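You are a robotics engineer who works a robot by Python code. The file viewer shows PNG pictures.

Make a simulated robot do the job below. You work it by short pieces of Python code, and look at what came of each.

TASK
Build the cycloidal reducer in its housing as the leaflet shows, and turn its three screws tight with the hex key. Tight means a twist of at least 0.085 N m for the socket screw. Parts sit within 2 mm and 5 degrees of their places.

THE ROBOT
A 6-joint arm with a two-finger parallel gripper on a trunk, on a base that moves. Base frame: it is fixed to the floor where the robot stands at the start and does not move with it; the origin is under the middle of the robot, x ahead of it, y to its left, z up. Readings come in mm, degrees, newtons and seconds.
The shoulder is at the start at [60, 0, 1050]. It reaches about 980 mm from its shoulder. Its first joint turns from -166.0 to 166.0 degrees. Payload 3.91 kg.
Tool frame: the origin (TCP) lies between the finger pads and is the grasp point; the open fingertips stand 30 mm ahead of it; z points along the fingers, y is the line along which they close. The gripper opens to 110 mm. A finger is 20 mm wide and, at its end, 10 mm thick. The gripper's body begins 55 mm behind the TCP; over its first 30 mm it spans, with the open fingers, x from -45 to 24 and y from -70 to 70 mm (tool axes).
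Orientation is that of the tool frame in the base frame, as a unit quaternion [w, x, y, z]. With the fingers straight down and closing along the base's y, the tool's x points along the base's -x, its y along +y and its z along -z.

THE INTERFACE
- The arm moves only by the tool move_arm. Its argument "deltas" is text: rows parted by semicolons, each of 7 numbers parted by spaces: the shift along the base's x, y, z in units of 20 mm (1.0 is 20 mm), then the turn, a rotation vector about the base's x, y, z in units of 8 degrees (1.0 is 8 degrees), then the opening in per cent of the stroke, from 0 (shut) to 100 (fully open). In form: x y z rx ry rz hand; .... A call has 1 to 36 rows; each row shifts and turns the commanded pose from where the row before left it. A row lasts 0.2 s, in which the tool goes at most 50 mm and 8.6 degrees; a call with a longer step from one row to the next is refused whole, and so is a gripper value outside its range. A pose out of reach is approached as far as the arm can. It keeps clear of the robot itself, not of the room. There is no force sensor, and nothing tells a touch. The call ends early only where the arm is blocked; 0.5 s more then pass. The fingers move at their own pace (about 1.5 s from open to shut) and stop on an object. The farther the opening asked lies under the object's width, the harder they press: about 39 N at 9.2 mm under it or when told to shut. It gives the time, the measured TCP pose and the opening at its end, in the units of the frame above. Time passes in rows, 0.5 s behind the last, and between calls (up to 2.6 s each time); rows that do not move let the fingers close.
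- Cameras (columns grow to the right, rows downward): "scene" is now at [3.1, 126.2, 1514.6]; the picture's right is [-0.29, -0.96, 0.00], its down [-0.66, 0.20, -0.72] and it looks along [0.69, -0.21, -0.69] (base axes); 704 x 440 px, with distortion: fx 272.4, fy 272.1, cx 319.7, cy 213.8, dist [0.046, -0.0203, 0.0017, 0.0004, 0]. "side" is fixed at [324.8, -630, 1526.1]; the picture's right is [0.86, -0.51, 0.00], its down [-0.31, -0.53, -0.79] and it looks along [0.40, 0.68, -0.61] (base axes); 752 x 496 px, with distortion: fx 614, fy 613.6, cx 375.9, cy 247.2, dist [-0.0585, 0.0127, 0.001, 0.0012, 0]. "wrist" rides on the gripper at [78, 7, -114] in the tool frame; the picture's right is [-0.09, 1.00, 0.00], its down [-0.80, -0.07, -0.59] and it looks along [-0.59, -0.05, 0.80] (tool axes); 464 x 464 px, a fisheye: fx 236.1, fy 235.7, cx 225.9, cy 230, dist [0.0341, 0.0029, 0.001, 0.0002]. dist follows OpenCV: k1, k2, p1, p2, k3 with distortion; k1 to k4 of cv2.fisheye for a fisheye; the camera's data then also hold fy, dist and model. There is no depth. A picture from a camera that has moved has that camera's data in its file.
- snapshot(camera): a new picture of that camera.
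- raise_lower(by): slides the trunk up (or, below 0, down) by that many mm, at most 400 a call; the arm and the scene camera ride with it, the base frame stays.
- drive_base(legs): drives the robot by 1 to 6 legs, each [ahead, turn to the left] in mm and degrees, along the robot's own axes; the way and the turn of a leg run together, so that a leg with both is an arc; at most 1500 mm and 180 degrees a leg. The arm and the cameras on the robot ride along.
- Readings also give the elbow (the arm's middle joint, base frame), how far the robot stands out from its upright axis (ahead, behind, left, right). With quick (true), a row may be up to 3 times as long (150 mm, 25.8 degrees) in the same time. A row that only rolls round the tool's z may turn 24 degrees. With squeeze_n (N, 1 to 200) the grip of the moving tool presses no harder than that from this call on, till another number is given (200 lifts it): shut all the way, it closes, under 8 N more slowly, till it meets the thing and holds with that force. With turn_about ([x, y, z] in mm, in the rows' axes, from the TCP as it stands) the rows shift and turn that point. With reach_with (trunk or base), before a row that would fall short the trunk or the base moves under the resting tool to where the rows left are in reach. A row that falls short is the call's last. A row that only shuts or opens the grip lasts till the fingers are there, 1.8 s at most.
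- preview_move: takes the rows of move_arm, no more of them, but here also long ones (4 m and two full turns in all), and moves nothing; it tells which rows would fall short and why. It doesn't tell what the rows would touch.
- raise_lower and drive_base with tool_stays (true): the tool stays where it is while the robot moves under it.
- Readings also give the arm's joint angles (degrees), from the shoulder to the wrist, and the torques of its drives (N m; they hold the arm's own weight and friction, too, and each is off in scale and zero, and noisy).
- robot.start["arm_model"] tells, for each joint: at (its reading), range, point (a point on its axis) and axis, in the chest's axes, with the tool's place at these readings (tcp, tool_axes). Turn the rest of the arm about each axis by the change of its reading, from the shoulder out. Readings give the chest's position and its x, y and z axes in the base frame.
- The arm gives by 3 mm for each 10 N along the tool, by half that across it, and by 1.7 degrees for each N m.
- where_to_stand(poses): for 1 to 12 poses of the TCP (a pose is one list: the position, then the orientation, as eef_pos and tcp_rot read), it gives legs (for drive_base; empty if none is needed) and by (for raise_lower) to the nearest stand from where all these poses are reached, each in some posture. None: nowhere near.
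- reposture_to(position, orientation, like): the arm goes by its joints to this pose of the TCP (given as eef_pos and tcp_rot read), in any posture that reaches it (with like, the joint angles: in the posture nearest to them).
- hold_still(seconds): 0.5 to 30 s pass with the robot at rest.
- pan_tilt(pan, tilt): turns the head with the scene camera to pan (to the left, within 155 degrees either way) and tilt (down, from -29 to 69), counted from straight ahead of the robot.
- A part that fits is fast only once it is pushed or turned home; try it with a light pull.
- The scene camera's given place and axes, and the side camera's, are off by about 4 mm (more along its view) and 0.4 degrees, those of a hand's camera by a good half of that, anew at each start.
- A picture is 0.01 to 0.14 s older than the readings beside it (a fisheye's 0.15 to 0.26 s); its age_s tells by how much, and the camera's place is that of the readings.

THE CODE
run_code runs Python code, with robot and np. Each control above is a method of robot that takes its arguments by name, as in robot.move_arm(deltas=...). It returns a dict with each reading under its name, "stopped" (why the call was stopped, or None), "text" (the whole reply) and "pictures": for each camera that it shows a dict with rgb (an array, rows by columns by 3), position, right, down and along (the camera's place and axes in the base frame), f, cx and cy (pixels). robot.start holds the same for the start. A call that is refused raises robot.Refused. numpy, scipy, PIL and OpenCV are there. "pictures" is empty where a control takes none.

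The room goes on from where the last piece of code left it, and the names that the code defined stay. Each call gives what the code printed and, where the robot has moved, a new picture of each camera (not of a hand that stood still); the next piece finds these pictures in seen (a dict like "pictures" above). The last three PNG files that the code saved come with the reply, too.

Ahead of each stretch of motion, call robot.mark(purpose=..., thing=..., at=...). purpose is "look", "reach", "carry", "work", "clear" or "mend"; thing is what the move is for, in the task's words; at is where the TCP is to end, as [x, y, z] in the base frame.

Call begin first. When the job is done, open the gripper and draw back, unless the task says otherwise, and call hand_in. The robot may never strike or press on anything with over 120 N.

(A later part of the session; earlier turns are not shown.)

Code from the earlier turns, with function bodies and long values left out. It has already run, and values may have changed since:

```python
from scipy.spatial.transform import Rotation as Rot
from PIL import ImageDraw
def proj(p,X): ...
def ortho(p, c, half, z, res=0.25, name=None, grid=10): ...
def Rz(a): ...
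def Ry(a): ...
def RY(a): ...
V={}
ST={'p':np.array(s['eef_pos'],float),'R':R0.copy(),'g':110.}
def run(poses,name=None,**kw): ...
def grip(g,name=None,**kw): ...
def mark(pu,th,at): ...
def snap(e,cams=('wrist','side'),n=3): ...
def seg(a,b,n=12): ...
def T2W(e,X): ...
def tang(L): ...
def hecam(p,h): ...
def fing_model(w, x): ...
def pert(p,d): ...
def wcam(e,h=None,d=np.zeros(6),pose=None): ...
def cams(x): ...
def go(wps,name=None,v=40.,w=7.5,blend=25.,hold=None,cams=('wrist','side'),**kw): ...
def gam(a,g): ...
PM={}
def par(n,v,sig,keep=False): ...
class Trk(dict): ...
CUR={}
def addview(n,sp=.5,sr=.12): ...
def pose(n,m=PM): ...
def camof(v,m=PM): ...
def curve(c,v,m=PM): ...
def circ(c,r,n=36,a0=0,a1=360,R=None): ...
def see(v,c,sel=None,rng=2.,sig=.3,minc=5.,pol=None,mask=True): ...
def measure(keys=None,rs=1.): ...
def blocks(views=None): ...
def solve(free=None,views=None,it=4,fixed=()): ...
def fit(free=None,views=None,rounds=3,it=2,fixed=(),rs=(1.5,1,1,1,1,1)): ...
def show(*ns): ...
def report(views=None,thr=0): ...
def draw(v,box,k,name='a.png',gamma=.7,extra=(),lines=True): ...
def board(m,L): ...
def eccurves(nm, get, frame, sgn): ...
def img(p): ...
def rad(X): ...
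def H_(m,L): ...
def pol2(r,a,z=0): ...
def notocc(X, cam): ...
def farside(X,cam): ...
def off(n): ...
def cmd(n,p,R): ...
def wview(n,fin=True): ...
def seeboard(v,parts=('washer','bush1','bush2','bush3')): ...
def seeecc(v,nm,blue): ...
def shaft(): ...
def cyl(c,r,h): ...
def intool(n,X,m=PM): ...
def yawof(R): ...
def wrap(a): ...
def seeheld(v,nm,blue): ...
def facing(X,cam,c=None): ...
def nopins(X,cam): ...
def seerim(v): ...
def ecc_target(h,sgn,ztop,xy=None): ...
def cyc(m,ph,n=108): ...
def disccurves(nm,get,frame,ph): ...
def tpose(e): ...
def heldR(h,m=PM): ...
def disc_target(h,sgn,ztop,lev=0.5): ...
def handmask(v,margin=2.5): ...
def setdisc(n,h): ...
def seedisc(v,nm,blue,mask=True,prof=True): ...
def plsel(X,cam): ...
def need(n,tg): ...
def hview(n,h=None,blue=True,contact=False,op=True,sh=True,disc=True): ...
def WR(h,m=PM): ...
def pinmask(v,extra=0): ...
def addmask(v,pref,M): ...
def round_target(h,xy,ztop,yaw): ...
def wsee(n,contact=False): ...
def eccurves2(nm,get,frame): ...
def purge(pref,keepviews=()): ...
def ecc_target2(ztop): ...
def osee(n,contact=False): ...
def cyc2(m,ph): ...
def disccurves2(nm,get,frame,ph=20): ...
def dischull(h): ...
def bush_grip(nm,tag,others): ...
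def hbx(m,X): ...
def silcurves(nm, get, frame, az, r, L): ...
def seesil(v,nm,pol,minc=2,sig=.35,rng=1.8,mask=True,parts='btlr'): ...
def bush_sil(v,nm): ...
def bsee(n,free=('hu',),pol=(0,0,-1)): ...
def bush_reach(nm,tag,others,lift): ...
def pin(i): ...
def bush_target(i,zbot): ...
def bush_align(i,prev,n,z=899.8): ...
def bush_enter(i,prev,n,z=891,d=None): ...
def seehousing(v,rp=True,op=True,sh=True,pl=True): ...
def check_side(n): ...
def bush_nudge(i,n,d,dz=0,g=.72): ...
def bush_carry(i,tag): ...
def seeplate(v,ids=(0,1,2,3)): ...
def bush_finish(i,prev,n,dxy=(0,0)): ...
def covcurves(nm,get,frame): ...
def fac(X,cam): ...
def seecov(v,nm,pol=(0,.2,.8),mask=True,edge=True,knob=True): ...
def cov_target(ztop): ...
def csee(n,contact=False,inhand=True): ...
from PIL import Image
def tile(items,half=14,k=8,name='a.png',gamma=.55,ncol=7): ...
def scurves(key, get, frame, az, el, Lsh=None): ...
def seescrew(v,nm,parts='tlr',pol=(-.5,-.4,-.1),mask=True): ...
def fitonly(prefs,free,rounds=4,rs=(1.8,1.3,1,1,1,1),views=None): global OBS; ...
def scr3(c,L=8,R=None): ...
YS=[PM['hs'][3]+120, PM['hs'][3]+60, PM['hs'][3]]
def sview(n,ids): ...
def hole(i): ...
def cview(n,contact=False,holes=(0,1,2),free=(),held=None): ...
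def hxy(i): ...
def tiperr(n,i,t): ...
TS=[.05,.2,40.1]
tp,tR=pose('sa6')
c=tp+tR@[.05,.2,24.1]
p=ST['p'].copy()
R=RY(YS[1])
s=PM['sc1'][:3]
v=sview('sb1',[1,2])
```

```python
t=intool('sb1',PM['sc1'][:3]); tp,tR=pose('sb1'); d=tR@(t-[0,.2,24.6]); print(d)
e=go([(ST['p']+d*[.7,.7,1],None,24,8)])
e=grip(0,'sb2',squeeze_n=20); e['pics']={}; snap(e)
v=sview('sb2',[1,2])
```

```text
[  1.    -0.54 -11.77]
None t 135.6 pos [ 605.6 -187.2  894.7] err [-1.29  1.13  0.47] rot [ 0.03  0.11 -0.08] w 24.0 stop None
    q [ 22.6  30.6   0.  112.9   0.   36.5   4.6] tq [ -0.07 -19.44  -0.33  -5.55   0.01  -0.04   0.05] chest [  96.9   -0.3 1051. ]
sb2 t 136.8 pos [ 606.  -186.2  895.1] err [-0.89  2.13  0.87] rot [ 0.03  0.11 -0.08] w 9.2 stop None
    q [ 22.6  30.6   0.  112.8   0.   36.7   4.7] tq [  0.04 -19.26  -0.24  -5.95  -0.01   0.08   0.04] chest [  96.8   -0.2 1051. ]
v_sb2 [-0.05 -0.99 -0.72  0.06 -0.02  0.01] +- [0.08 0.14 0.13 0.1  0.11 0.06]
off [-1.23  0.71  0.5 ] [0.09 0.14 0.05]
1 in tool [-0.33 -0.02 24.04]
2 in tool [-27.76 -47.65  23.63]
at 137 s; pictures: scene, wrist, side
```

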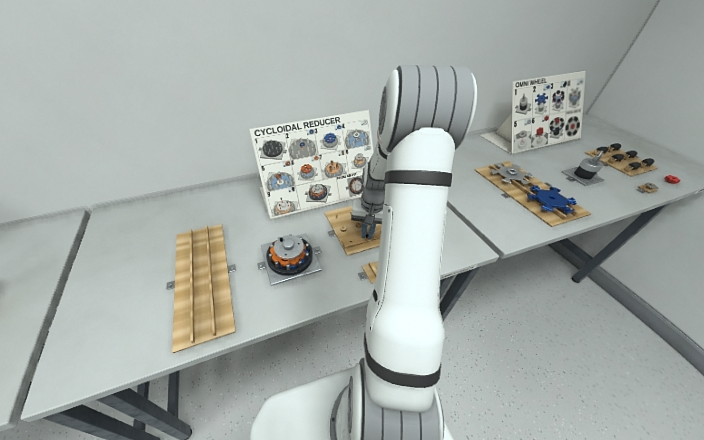

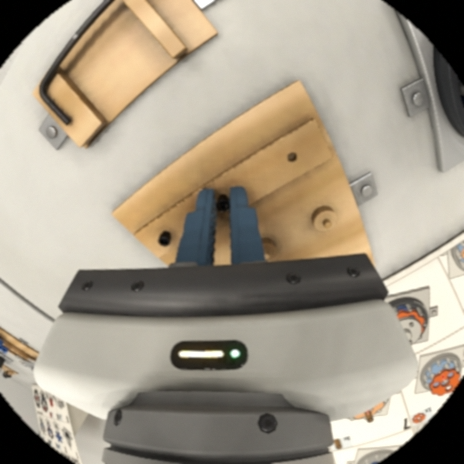

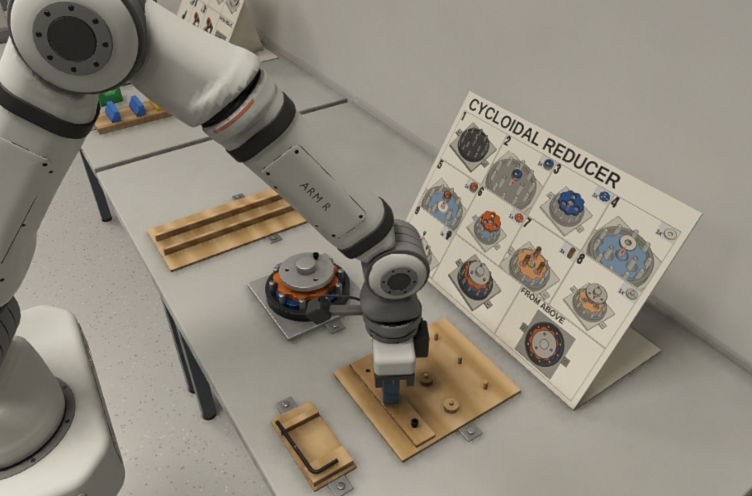

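```python
p0=ST['p'].copy(); h=hxy(2); print(h)
mark('carry','screw',[h[0],h[1],938.7])
e=go([(p0+[0,0,18],None,0,8),(p0+[-3,10,72],None,0,35),((h[0],h[1]-22,972),None,0,40),((h[0]-.4,h[1]-.8,951),None,0,20)],'sb3',blend=12)
v=cview('sb3',holes=(0,)); TS=[-.3,.15,40.1]; d=tiperr('sb3',2,TS)
for n in ['sb2','sb3']:
    im=V[n]['pics']['wrist']['f32'].mean(2); print(n,np.round(im[186:214,222:225].mean(1)).astype(int))
tp,tR=pose('sb3'); c=tp+tR@[-.3,.15,24.05]
draw(v,(130,110,320,270),6,extra=scr3(c,10)+[(circ(hole(2),3.4),'yellow')]+scr3(np.r_[hxy(1),915.3],3.3))
```

```text
[577.99  76.54]
sb3 t 139.7 pos [577.6  77.6 953.4] err [0.01 1.86 2.4 ] rot [ 0.03  0.11 -0.08] w 9.1 stop None
    q [-10.4  18.4   0.  121.8   0.1  40.   37.6] tq [  0.63 -15.44  -0.28  -5.95   0.11  -0.06   0.03] chest [  96.6   -0.3 1051.1]
v_sb3 [ 0.49 -0.3   0.57  0.2   0.19 -0.05] +- [0.12 0.12 0.17 0.08 0.09 0.07]
off [0.36 0.35 1.77] [ 0.15  0.31 -0.05]
tip rel hole [ 0.07 -0.35  6.67]
sb2 [91 85 79 76 75 74 71 60 39 19 11 12 13 16 17 13  7  6  7  7  5  4  7 11 19 30 34 35]
sb3 [57 30 20 19 21 25 28 29 26 22 19 18 17 16 16 12  9 10 11 10  7  4  2  5 18 35 46 49]
at 140 s; pictures: scene, wrist, side, a.png
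```

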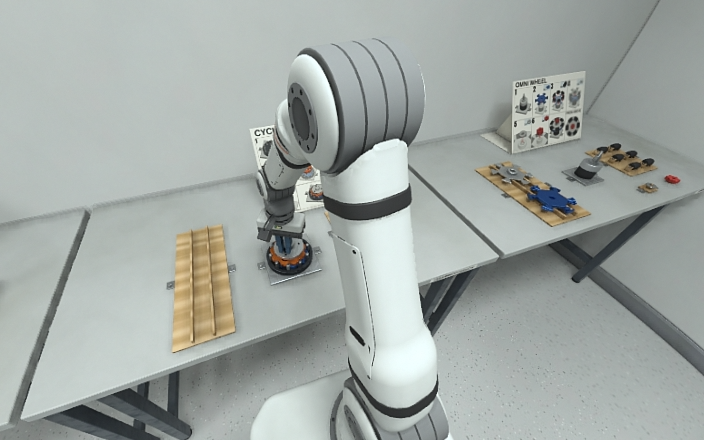

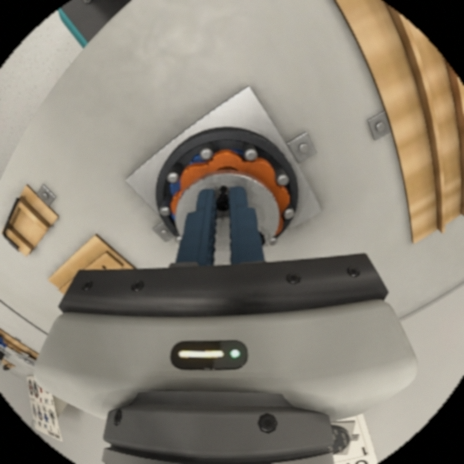

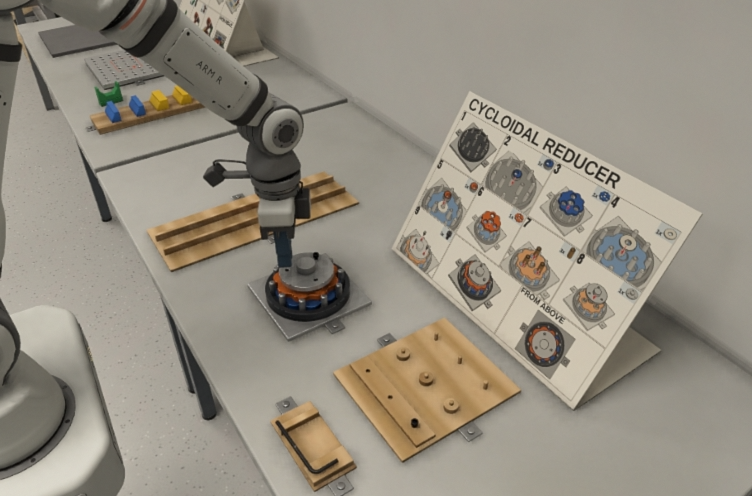

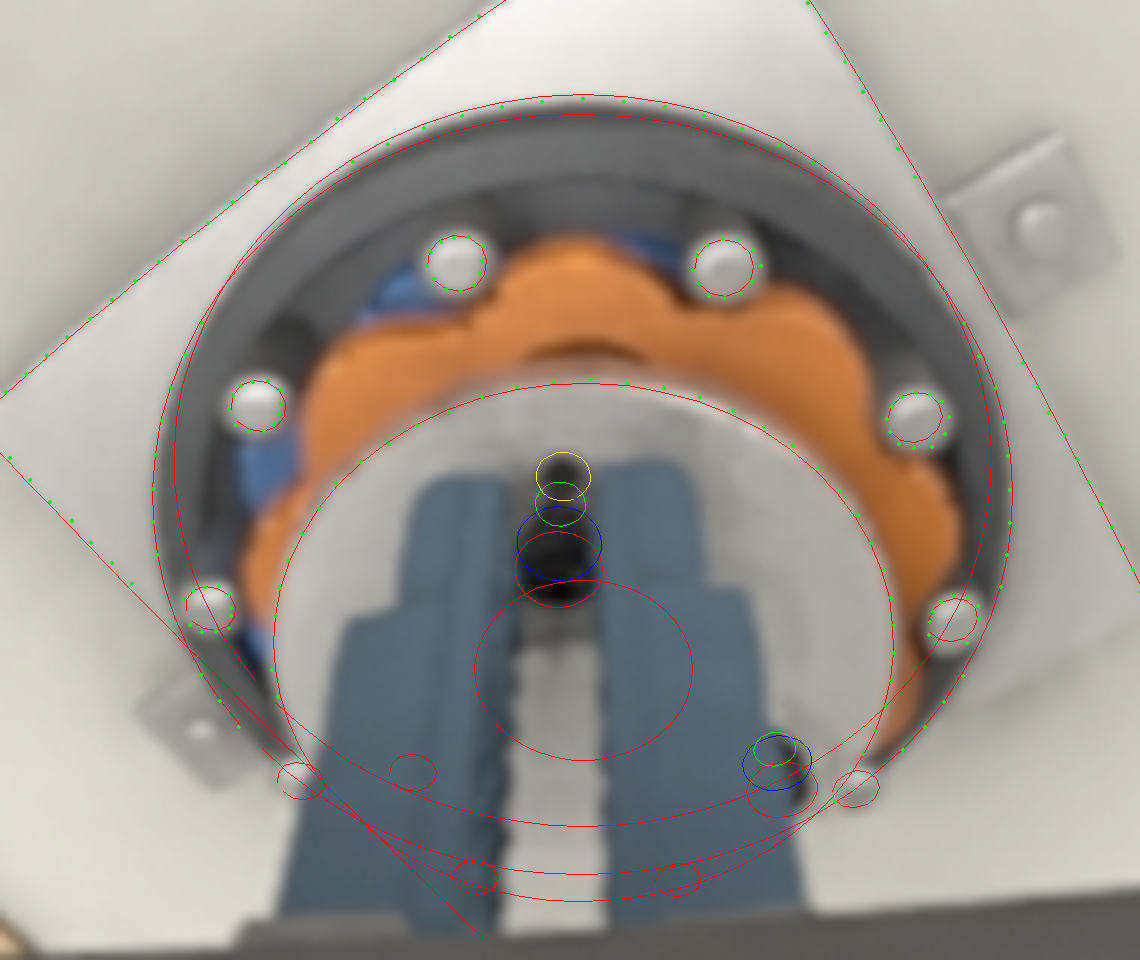

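```python
e=go([(ST['p']+[0,.15,-5.6],None,0,4)],'sb4')
v=cview('sb4',holes=()); d=tiperr('sb4',2,TS)
for n in ['sb3','sb4']:
    im=V[n]['pics']['wrist']['f32'].mean(2); print(n,np.round(im[186:214,222:225].mean(1)).astype(int))
```

```text
sb4 t 140.6 pos [577.8  76.4 946.8] err [0.21 0.51 1.4 ] rot [ 0.03  0.11 -0.08] w 9.1 stop None
    q [-10.4  19.1   0.  122.    0.1  39.   37.5] tq [  0.25 -15.47  -0.27  -5.73   0.03   0.04   0.04] chest [  96.7   -0.2 1051. ]
v_sb4 [ 0.45  0.2   0.06  0.24  0.14 -0.1 ] +- [0.12 0.12 0.17 0.08 0.09 0.07]
off [0.25 0.47 0.96] [ 0.28  0.22 -0.04]
tip rel hole [0.03 0.01 0.26]
sb3 [57 30 20 19 21 25 28 29 26 22 19 18 17 16 16 12  9 10 11 10  7  4  2  5 18 35 46 49]
sb4 [114 109  98  76  46  24  22  25  25  22  20  18  18  17  16  12   9  10  11  10   7   4   2   5  16  29  39  42]
at 141 s; pictures: scene, wrist, side
```

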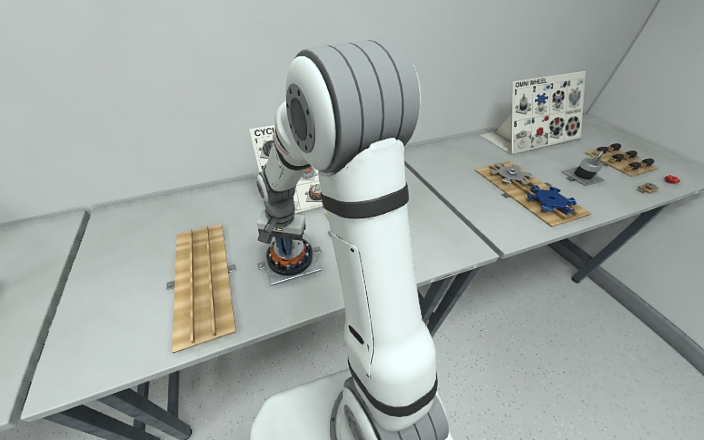

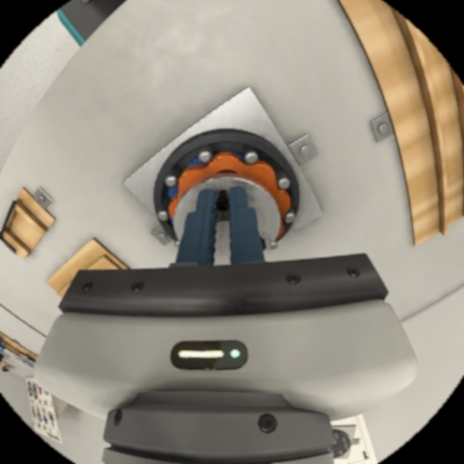

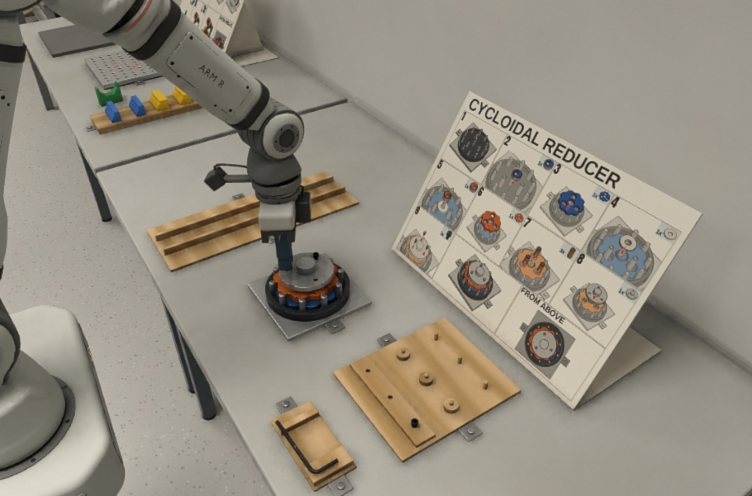

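```python
e=go([(ST['p']+[0,0,-9.3],None,0,2)],'sb5')
v=cview('sb5',holes=(),contact=True); d=tiperr('sb5',2,TS)
for n in ['sb4','sb5']:
    im=V[n]['pics']['wrist']['f32'].mean(2); print(n,np.round(im[186:214,222:225].mean(1)).astype(int))
```

```text
sb5 t 142.1 pos [576.8  76.6 938. ] err [-0.79  0.71  1.9 ] rot [ 0.14  0.08 -0.08] w 9.1 stop None
    q [-10.4  19.9   0.  122.4   0.1  37.8  37.5] tq [  0.08 -13.11  -0.14  -5.01  -0.02  -0.12   0.09] chest [  96.3   -0.2 1051.1]
v_sb5 [ 0.27  0.33  0.32  0.29  0.2  -0.1 ] +- [0.11 0.11 0.17 0.08 0.09 0.07]
off [-0.07  0.4   3.03] [ 0.34  0.23 -0.03]
tip rel hole [-0.3  -0.02 -6.97]
sb4 [114 109  98  76  46  24  22  25  25  22  20  18  18  17  16  12   9  10  11  10   7   4   2   5  16  29  39  42]
sb5 [110 106 102 100 100  99  96  89  72  43  17  11  12  14  17  13   9   8   7   8   7   5   2   3  11  23  34  40]
at 142 s; pictures: scene, wrist, side
```

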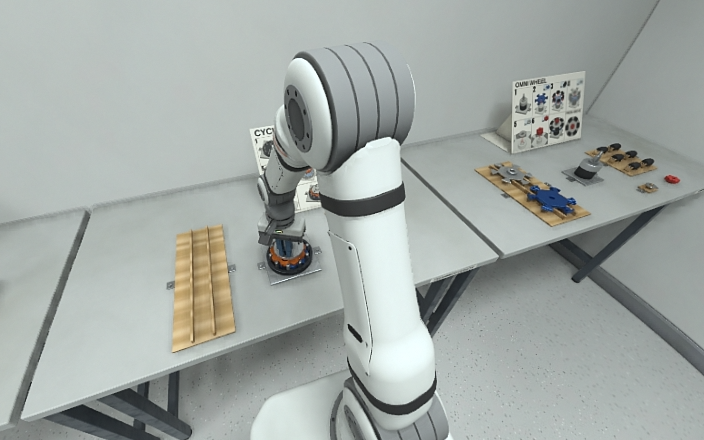

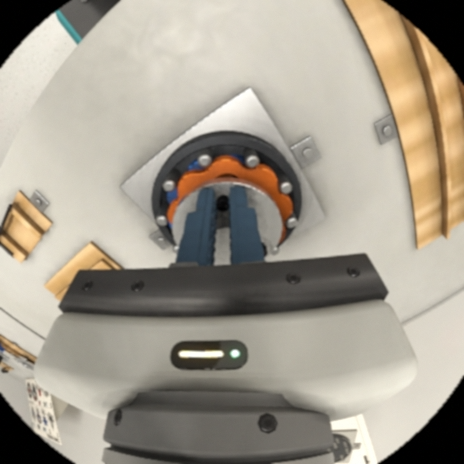

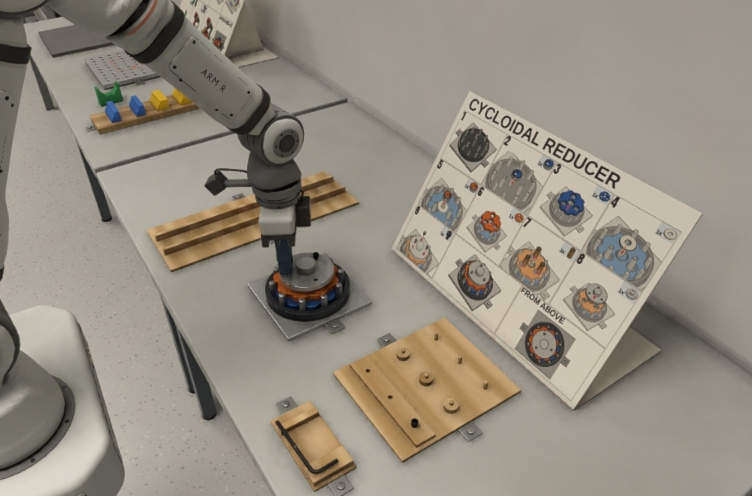

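```python
mark('clear','screw',ST['p']+[0,0,35])
p=ST['p'].copy()
run([(p+[0,0,2],ST['R'],0)]); grip(24)
R=RY(YS[2]); s=PM['sc2'][:3]
mark('reach','screw',[s[0],s[1],895.2])
e=go([(p+[0,0,33],None,24,15),((s[0]-2,s[1]+45,957),R,24,45),((s[0]+1.,s[1]-.4,906),R,24,25)],'sd1',blend=15)
v=sview('sd1',[2])
draw(v,(100,40,340,240),5,extra=sum([scr3(PM['sc%d'%i],4) for i in (2,)],[]))
```

```text
None t 142.5 pos [576.8  76.6 938. ] err [-0.79  0.71 -0.1 ] rot [ 0.03  0.11 -0.08] w 9.1 stop None
    q [-10.4  19.9   0.  122.4   0.1  37.9  37.5] tq [  0.22 -15.73  -0.08  -5.65   0.02  -0.01   0.05] chest [  96.7   -0.2 1050.9]
None t 143.1 pos [576.9  76.6 937.8] err [-0.69  0.71 -0.3 ] rot [0.   0.   0.03] w 23.9 stop None
    q [-10.4  19.9   0.  122.4   0.1  37.8  37.5] tq [ -0.08 -15.18  -0.17  -6.05  -0.02   0.05   0.1 ] chest [  96.7   -0.2 1051. ]
sd1 t 146.5 pos [ 609.4 -243.1  906.8] err [-0.05 -0.05  0.8 ] rot [0. 0. 0.] w 23.9 stop None
    q [ 28.2  32.1   0.  107.5   0.1  40.2  59. ] tq [ -0.14 -20.19  -0.26  -5.83  -0.07  -0.07   0.1 ] chest [  96.7   -0.1 1051. ]
v_sd1 [-0.61  0.56 -0.96  0.01  0.04  0.03] +- [0.09 0.17 0.21 0.09 0.08 0.06]
off [-0.61 -0.12 -0.57] [-0.04  0.01  0.03]
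2 in tool [ 0.56 -0.36 34.44]
at 146 s; pictures: scene, wrist, side, a.png
```

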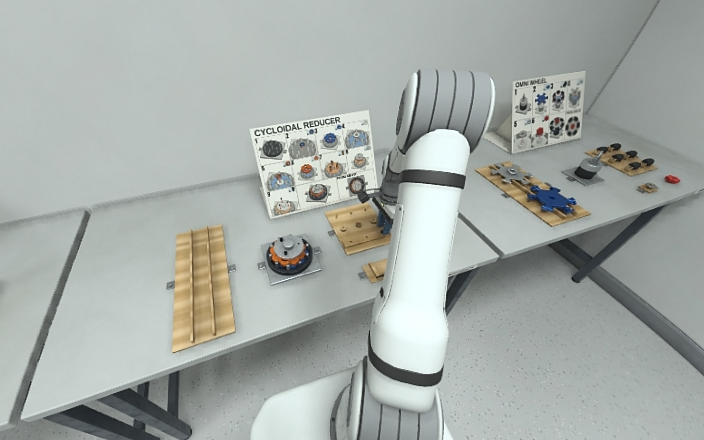

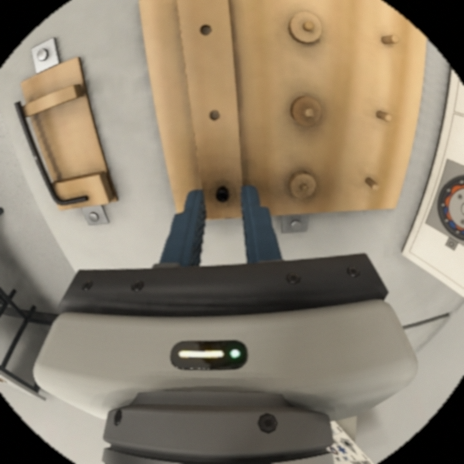

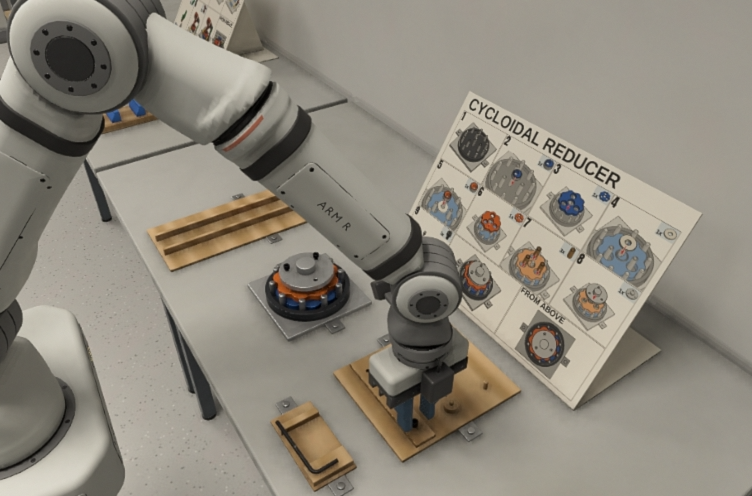

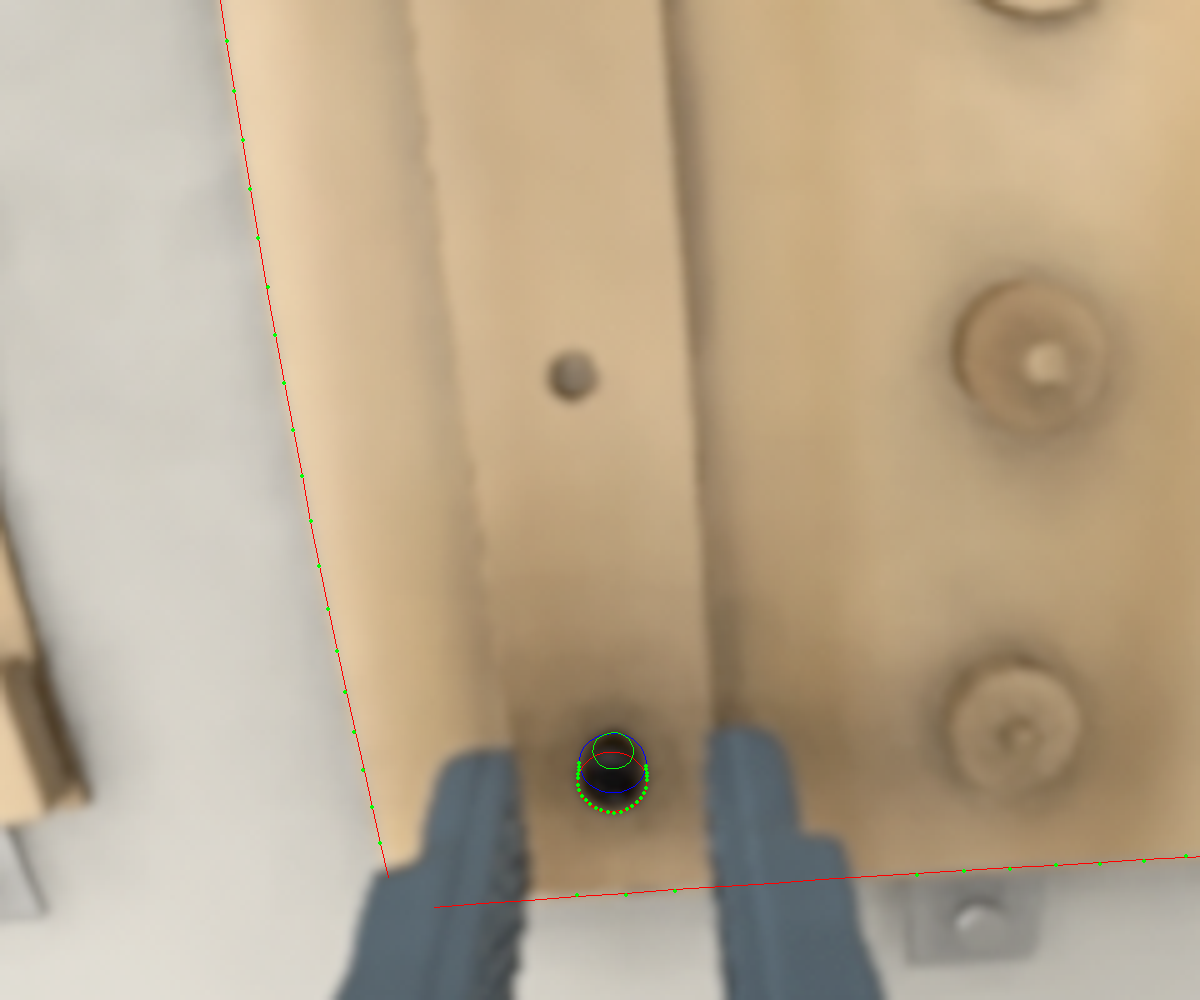

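```python
t=intool('sd1',PM['sc2'][:3]); tp,tR=pose('sd1'); d=tR@(t-[0,.2,24.4]); print(d)
e=go([(ST['p']+d*[.7,.7,1],None,24,8)])
e=grip(0,'sd2',squeeze_n=20); e['pics']={}; snap(e)
v=sview('sd2',[2]); t=intool('sd2',PM['sc2'][:3])
assert 8<e['w']<10.5 and abs(t[0])<2
p0=ST['p'].copy(); h=hxy(0); print(h)
mark('carry','screw',[h[0],h[1],938.7])
e=go([(p0+[0,0,18],None,0,8),(p0+[0,10,65],None,0,35),((h[0],h[1]-25,966),None,0,45),((h[0]-.3,h[1]-.6,950),None,0,20)],'sd3',blend=12)
v=cview('sd3',holes=()); TS=[t[0],.15,t[2]+16]; d=tiperr('sd3',0,TS)
for n in ['sd2','sd3']:
    im=V[n]['pics']['wrist']['f32'].mean(2); print(n,np.round(im[186:214,222:225].mean(1)).astype(int))
tp,tR=pose('sd3'); c=tp+tR@[t[0],.15,t[2]]
draw(v,(130,60,320,230),6,extra=scr3(c,10)+[(circ(hole(0),3.4),'yellow')]+scr3(np.r_[hxy(1),915.3],3.3)+scr3(np.r_[hxy(2),915.3],3.3))
```

```text
[ -0.59   0.53 -10.04]
None t 147.2 pos [ 608.9 -243.5  895.4] err [-0.13 -0.82 -0.56] rot [0. 0. 0.] w 23.9 stop None
    q [ 28.2  33.2   0.  107.9   0.1  38.8  59.1] tq [  0.12 -19.91  -0.34  -5.82   0.03  -0.08   0.01] chest [  96.9   -0.3 1051. ]
sd2 t 148.6 pos [ 608.7 -243.2  895.8] err [-0.33 -0.52 -0.16] rot [-0.08 -0.08  0.  ] w 9.1 stop None
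    q [ 28.2  33.1   0.  107.9   0.   38.9  59.1] tq [ -0.14 -19.48  -0.23  -6.03   0.02  -0.07   0.03] chest [  96.7   -0.2 1051. ]
v_sd2 [-0.24  0.12 -0.27 -0.01 -0.    0.06] +- [0.14 0.18 0.21 0.09 0.09 0.06]
off [-0.48 -0.32 -0.84] [-0.08 -0.11  0.05]
2 in tool [ 0.39 -0.14 24.12]
[606.06  32.77]
sd3 t 151.3 pos [606.3  35.4 950.2] err [0.54 3.23 0.2 ] rot [-0.08 -0.08  0.  ] w 9.1 stop None
    q [ -4.5  21.2   0.  118.   -0.2  40.7  91.9] tq [  0.7  -16.36  -0.25  -6.19   0.1   -0.07   0.03] chest [  96.7   -0.2 1051.1]
v_sd3 [-0.23  0.65 -0.81  0.14 -0.06 -0.03] +- [0.1  0.09 0.11 0.07 0.07 0.05]
off [ 0.01  1.66 -1.14] [ 0.04 -0.13 -0.03]
tip rel hole [-0.07  1.48  2.74]
sd2 [56 50 45 41 40 38 28 16 11 11 12 12 10  7  6  5  3  2  2  3  6 13 18 32 49 58 63 66]
sd3 [ 58  53  42  28  19  20  21  19  14  12  13  15  16  15  11   5   2   2   2   3   8  17  35  75 115 131 130 129]
at 151 s; pictures: scene, wrist, side, a.png
```

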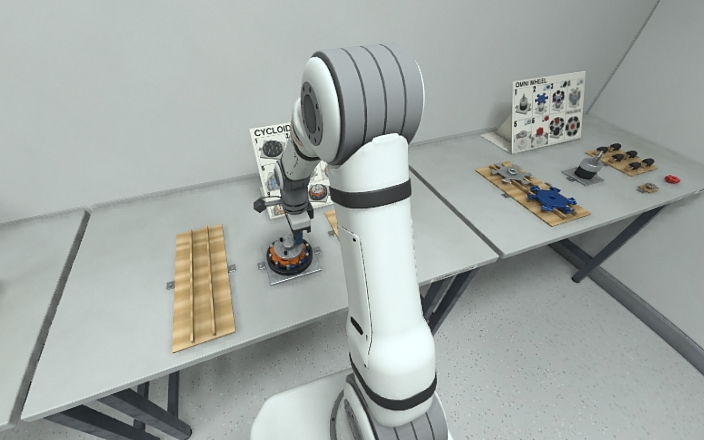

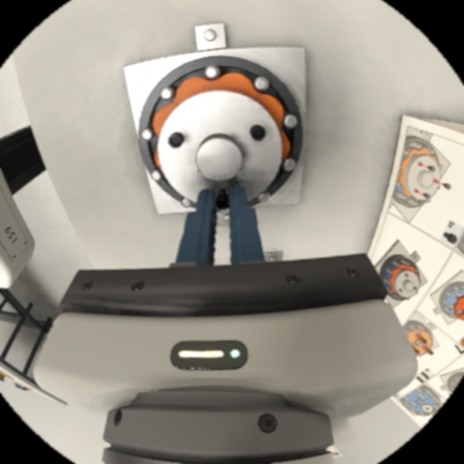

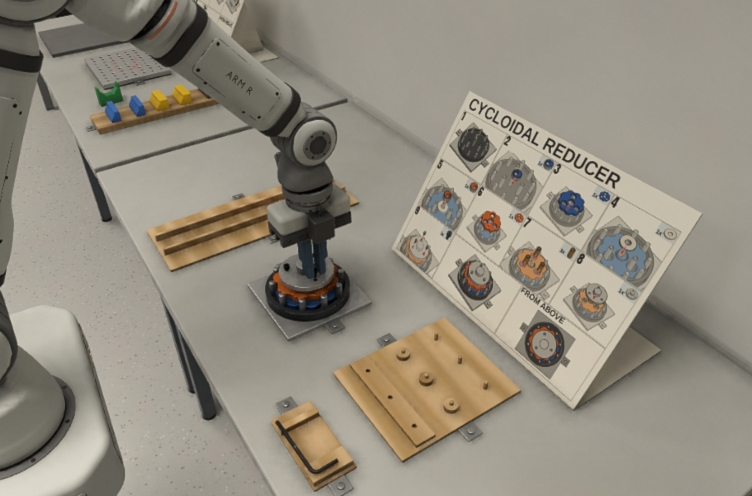

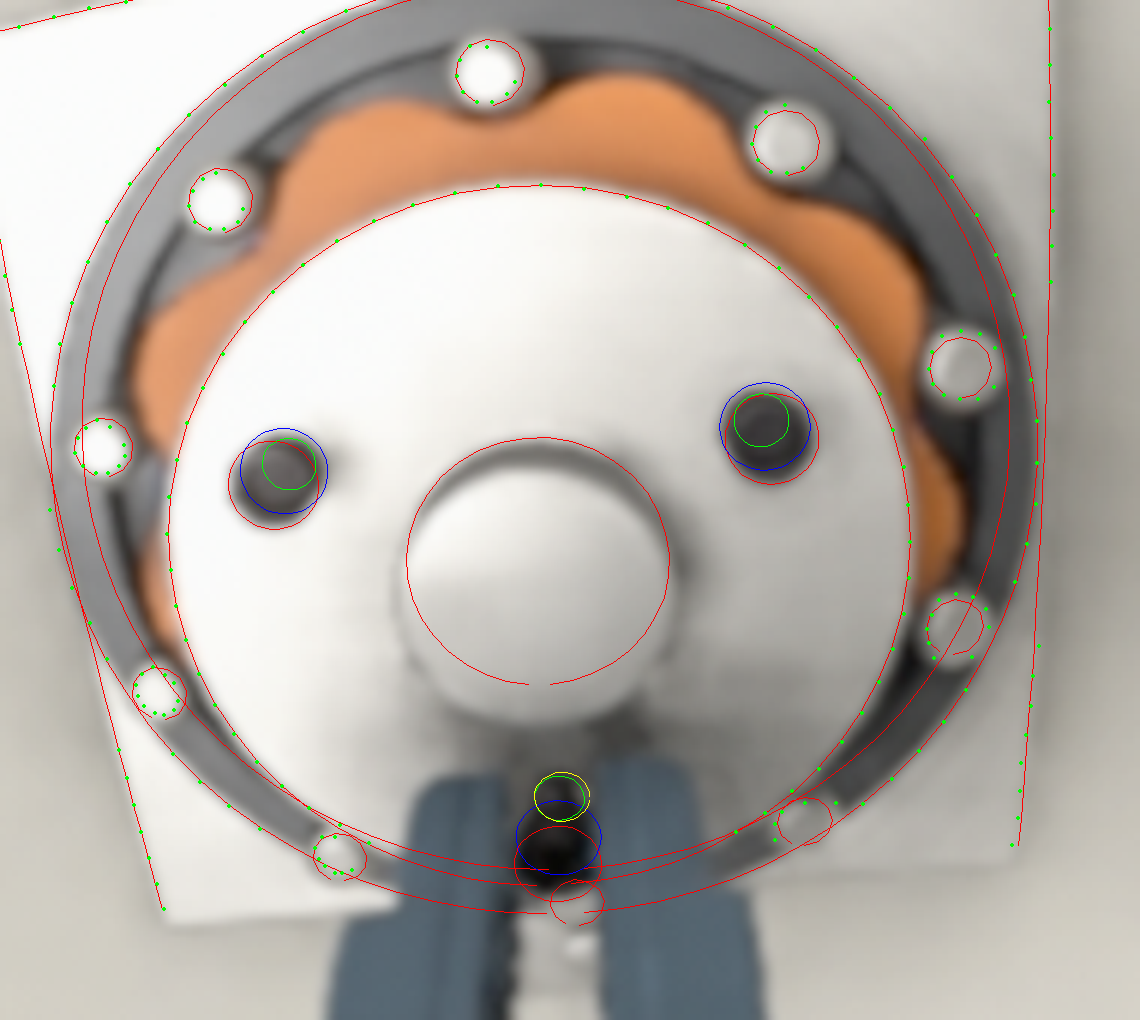

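```python
e=go([(ST['p']+[0.05,-1.15,-1.7],None,0,2)],'sd4')
v=cview('sd4',holes=()); d=tiperr('sd4',0,TS)
```

```text
sd4 t 152.2 pos [606.9  32.  947.1] err [ 1.09  0.98 -1.2 ] rot [0. 0. 0.] w 9.1 stop None
    q [ -4.1  21.3   0.  118.2  -0.1  40.5  91.5] tq [ -0.32 -16.21  -0.15  -6.28  -0.05   0.02   0.1 ] chest [  96.7   -0.1 1051. ]
v_sd4 [-0.69  0.06 -0.28  0.17 -0.02  0.  ] +- [0.1  0.09 0.11 0.07 0.06 0.05]
off [-0.51  0.51 -1.  ] [ 0.13 -0.12  0.02]
tip rel hole [-0.55 -0.75  1.18]
at 152 s; pictures: scene, wrist, side
```

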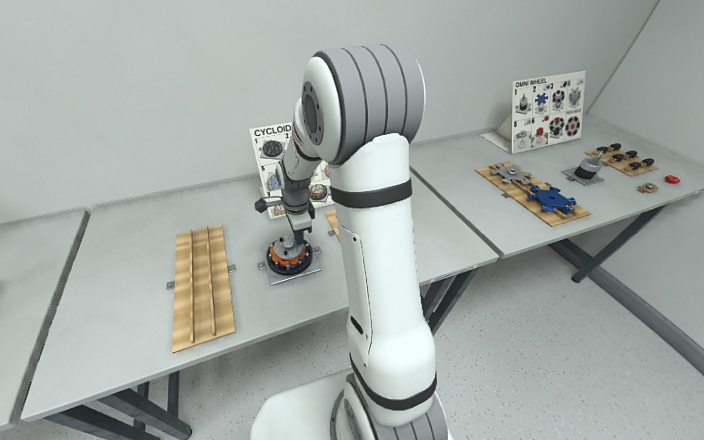

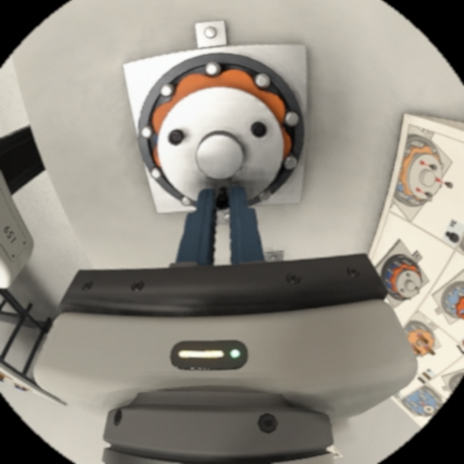

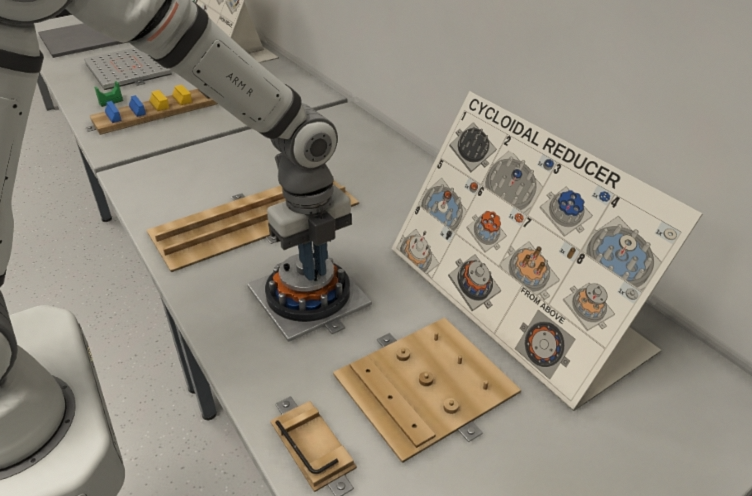

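```python
p=ST['p']+[.35,.4,0]
e=go([(p-[0,0,.6],None,0,1),(p-[0,0,10.6],None,0,2)],'sd5',blend=0)
v=cview('sd5',holes=(),contact=True); d=tiperr('sd5',0,TS)
for n in ['sd4','sd5']:
    im=V[n]['pics']['wrist']['f32'].mean(2); print(n,np.round(im[186:214,222:225].mean(1)).astype(int))
```

```text
sd5 t 153.9 pos [605.   33.4 939.4] err [-1.16  1.98  1.7 ] rot [ 0.   -0.16  0.  ] w 9.1 stop None
    q [ -4.2  22.1   0.  118.4   0.1  39.3  91.4] tq [  1.58 -15.35  -0.27  -5.01  -0.22  -0.06   0.  ] chest [  96.6    0.  1051.1]
v_sd5 [ 0.08  0.39 -0.32  0.18 -0.06 -0.11] +- [0.09 0.08 0.11 0.07 0.06 0.05]
off [-0.59  1.06  1.82] [ 0.18 -0.22  0.  ]
tip rel hole [-0.2   0.23 -6.6 ]
sd4 [ 45  29  19  18  19  21  21  20  15  13  13  14  16  15  11   5   2   2   3   4   8  17  32  69 106 124 130 135]
sd5 [ 47  39  38  39  39  36  26  14   7   7   8  12  14  12   9   6   2   2   3   4  10  18  35  74 111 131 147 156]
at 154 s; pictures: scene, wrist, side
```

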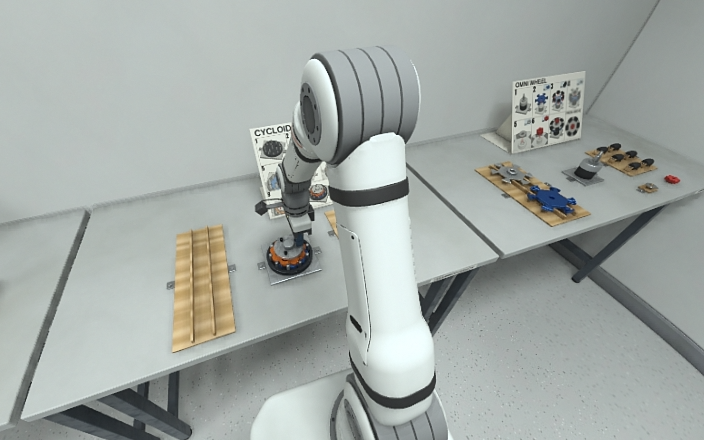

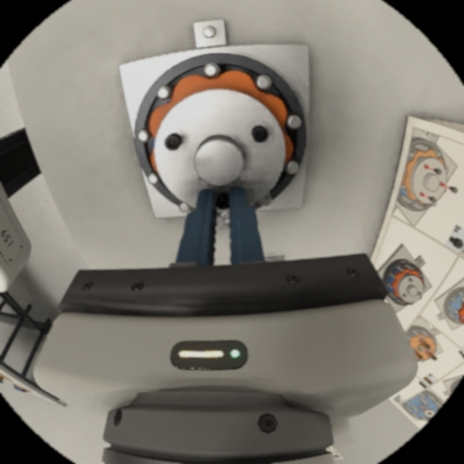

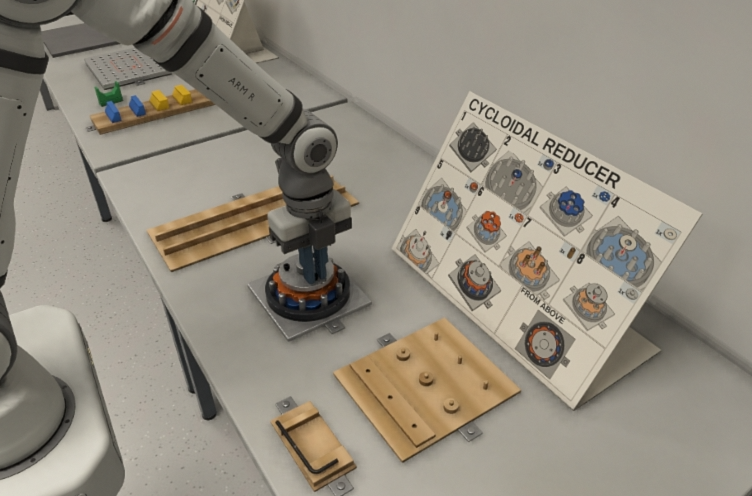

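```python
K0=np.array([472,-198,864.])
c=[]
for n in V:
    if 'wrist' in V[n]['pics']:
        if 'v_'+n not in PM: addview(n)
        cam=camof((n,'wrist')); uv=proj(cam,np.array([[458,-150,864.],[467,-240,864],[499,-240,864]])); d=np.linalg.norm(cam['position']-K0)
        if (uv>0).all() and (uv[:,0]<464).all() and (uv[:,1]<300).all(): c.append((round(d),n))
c.sort(); print(c)
ims=[]
for d,n in [x for x in c if x[1] not in('be3','sb1','sd1')][:5]+[(0,'side')]:
    v=(n,'wrist') if n!='side' else ('sd5','side')
    cam=dict(camof(v)); cam['rgb']=(255*(V[v[0]]['pics'][v[1]]['f32']/255.)**.6).astype(np.uint8) if 'f32' in V[v[0]]['pics'][v[1]] else V[v[0]]['pics'][v[1]]['rgb']
    im=Image.fromarray(ortho(cam,(478,-198),65,866,res=.2)[130:560]); ImageDraw.Draw(im).text((2,2),n,fill='blue'); ims.append(im)
out=Image.new('RGB',(650*2,430*3))
for i,im in enumerate(ims): out.paste(im,((i%2)*650,(i//2)*430))
out.save('a.png')
```

```text
[(204, 'sd2'), (212, 'sd1'), (241, 'ba2'), (255, 'ba1'), (257, 'wa1'), (269, 'be1'), (294, 'bb2'), (303, 'bb1'), (375, 'sb4'), (379, 'sb3'), (471, 'start')]
at 154 s; pictures: a.png
```

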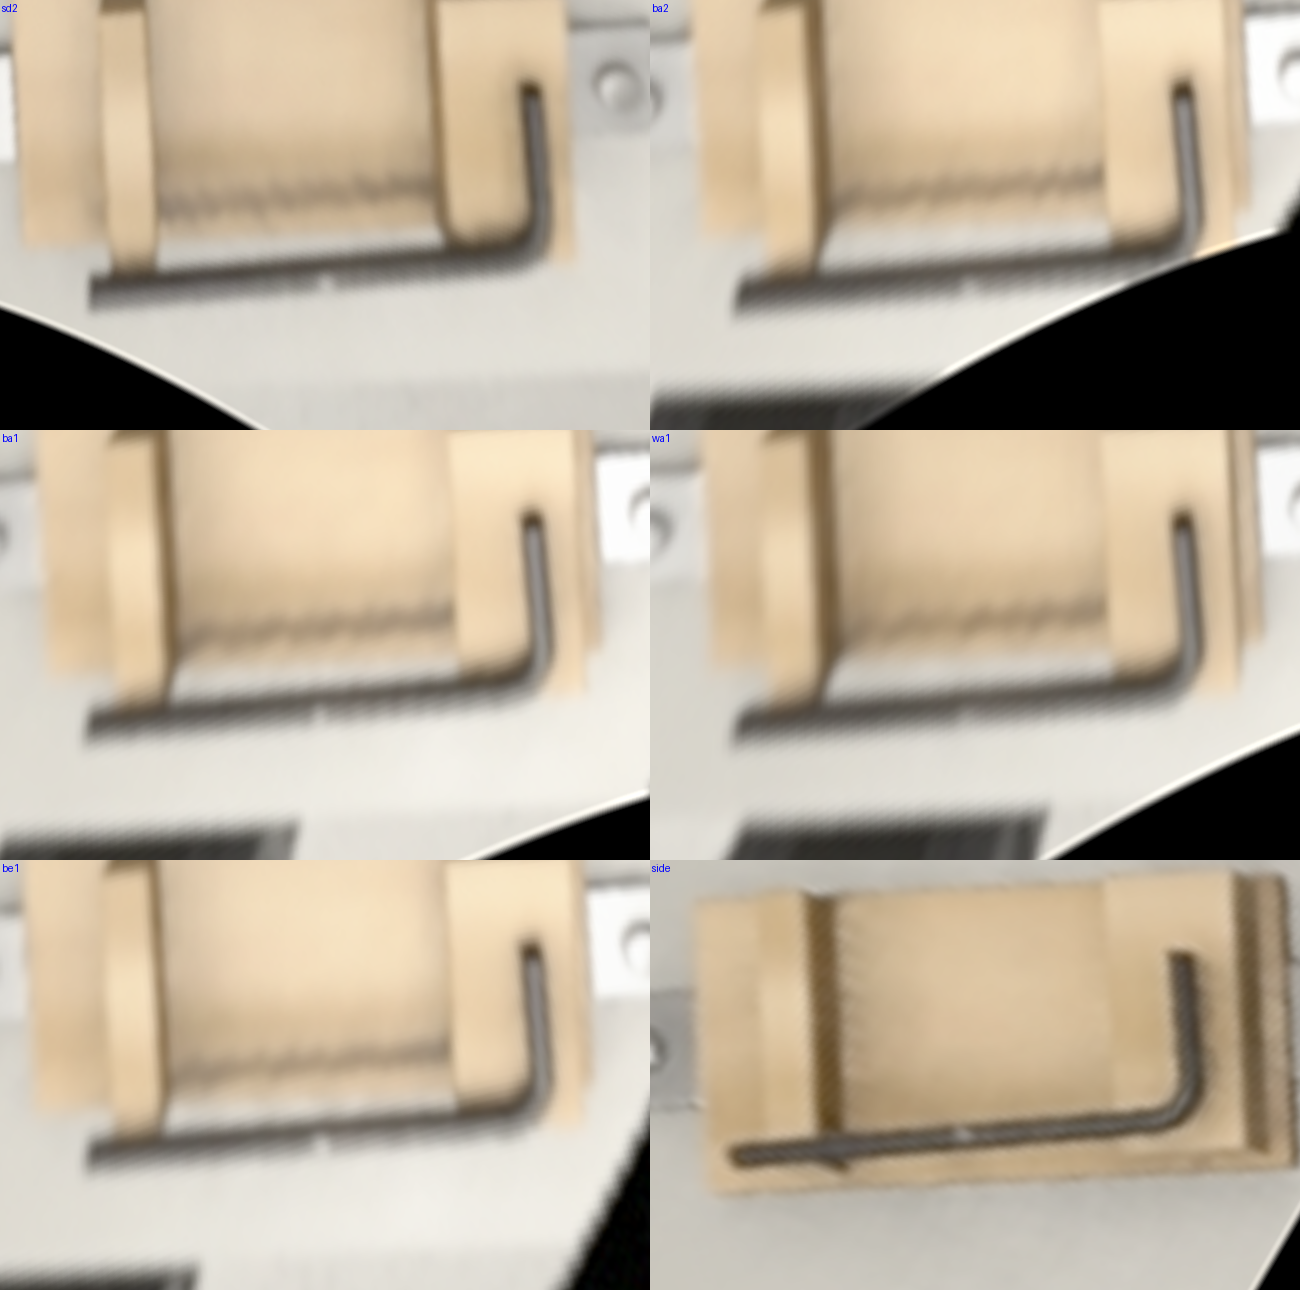

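```python
# key frame: origin at the crossing of both axes, x along the short arm, y along the long arm, z normal
par('ky',[468,-240,868,3.,0,0],[5,5,5,3,.5,.5]); par('kd',[90,33,2.6,2.6],[5,5,.5,.5])
def kpose(m,nm='ky'): return m[nm][:3],Rz(m[nm][3])@Rot.from_rotvec([m[nm][4],m[nm][5],0],degrees=True).as_matrix()
def kcurves(v,nm,get,frame,ly=(12,-3),lx=(10,-3)):
    # silhouette lines of both arms for this view; get(m)->(origin,R) in 'w' or tool frame
    key='K'+nm+v[0]+v[1]; cam=camof(v); c,R=get(PM)
    if frame=='t': tp,tR=pose(v[0]); c,R=tp+tR@c,tR@R
    cl=(cam['position']-c)@R
    def wr_(f):
        if frame=='w': return lambda m:(lambda c,R:f(m)@R.T+c)(*get(m))
        return lambda m,e:(lambda c,R:f(m)@R.T+c)(*get(m))
    out={}
    for arm,ax,li,ri,rg in(('L',np.array([0,1.,0]),0,2,ly),('S',np.array([1.,0,0]),1,3,lx)):
        n=np.cross(ax,cl); n/=np.linalg.norm(n)
        for sg in(1,-1):
            def f(m,ax=ax,n=n,sg=sg,li=li,ri=ri,rg=rg):
                b=rg[1] if rg[1]>0 else PM['kd'][li]+rg[1]
                X=seg(ax*rg[0],ax*b,24 if li==0 else 12)+n*sg*m['kd'][ri]
                return X if sg<0 else X[::-1]
            CUR[key+arm+'%d'%(sg>0)]=(wr_(f),frame)
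        u=np.cross(n,ax); toward=cl@ax-PM['kd'][li]>0
        def g(m,ax=ax,n=n,u=u,li=li,ri=ri,toward=toward):
            a=np.radians(np.linspace(-40,40,5)); s=-1 if toward else 1
            return ax*m['kd'][li]+(m['kd'][ri]-.4)*(np.sin(a)[:,None]*n+s*np.cos(a)[:,None]*u)
        CUR[key+arm+'e']=(wr_(g),frame)
    return key
def seekey(v,nm='ky',get=None,frame='w',parts=('L0','L1','S0','S1','Le','Se'),mask=True,rng=2.,**kw):
    key=kcurves(v,nm,get or (lambda m:kpose(m,nm)),frame,**kw)
    for c in parts: see(v,key+c,pol=(-.5,-.4,-.1),minc=4,sig=.4,rng=rng,mask=mask)
def key3(c,R,col='red'):
    a=np.radians(np.linspace(0,90,8)); rb=7.5
    X=np.vstack([[0,PM['kd'][0],0],np.stack([rb-rb*np.cos(a),rb-rb*np.sin(a),0*a],1),[PM['kd'][1],0,0]])
    X=np.vstack([seg(X[0],X[1],12),X[1:]])
    return [(X@R.T+c,col)]
kv=[(n,'wrist') for n in['sd2','sd1','ba2','ba1','wa1','be1','sb2']]+[('sd5','side')]
for v in kv: seekey(v)
fitonly(['Kky'],['ky','kd'],rounds=5,rs=(2.5,1.8,1.3,1,1)); show('ky','kd')
ims=[]
for v in [kv[0],kv[3],kv[6],kv[7]]:
    cam=camof(v); uv=proj(cam,np.array([[478,-198,866.]]))[0].astype(int)
    ims.append(draw(v,(uv[0]-60,uv[1]-60,uv[0]+60,uv[1]+60),5.5,name=None,extra=key3(*kpose(PM),'yellow')))
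out=Image.new('RGB',(1320,1320))
for i,im in enumerate(ims): out.paste(im,((i%2)*660,(i//2)*660))
out.save('a.png')
```

```text
ky [ 470.76 -240.19  865.08    5.23   -0.95   -1.14] +- [0.13 0.05 0.12 0.14 0.14 0.33]
kd [94.94 31.31  1.82 -1.07] +- [4.81 0.18 0.03 0.03]
at 154 s; pictures: a.png
```

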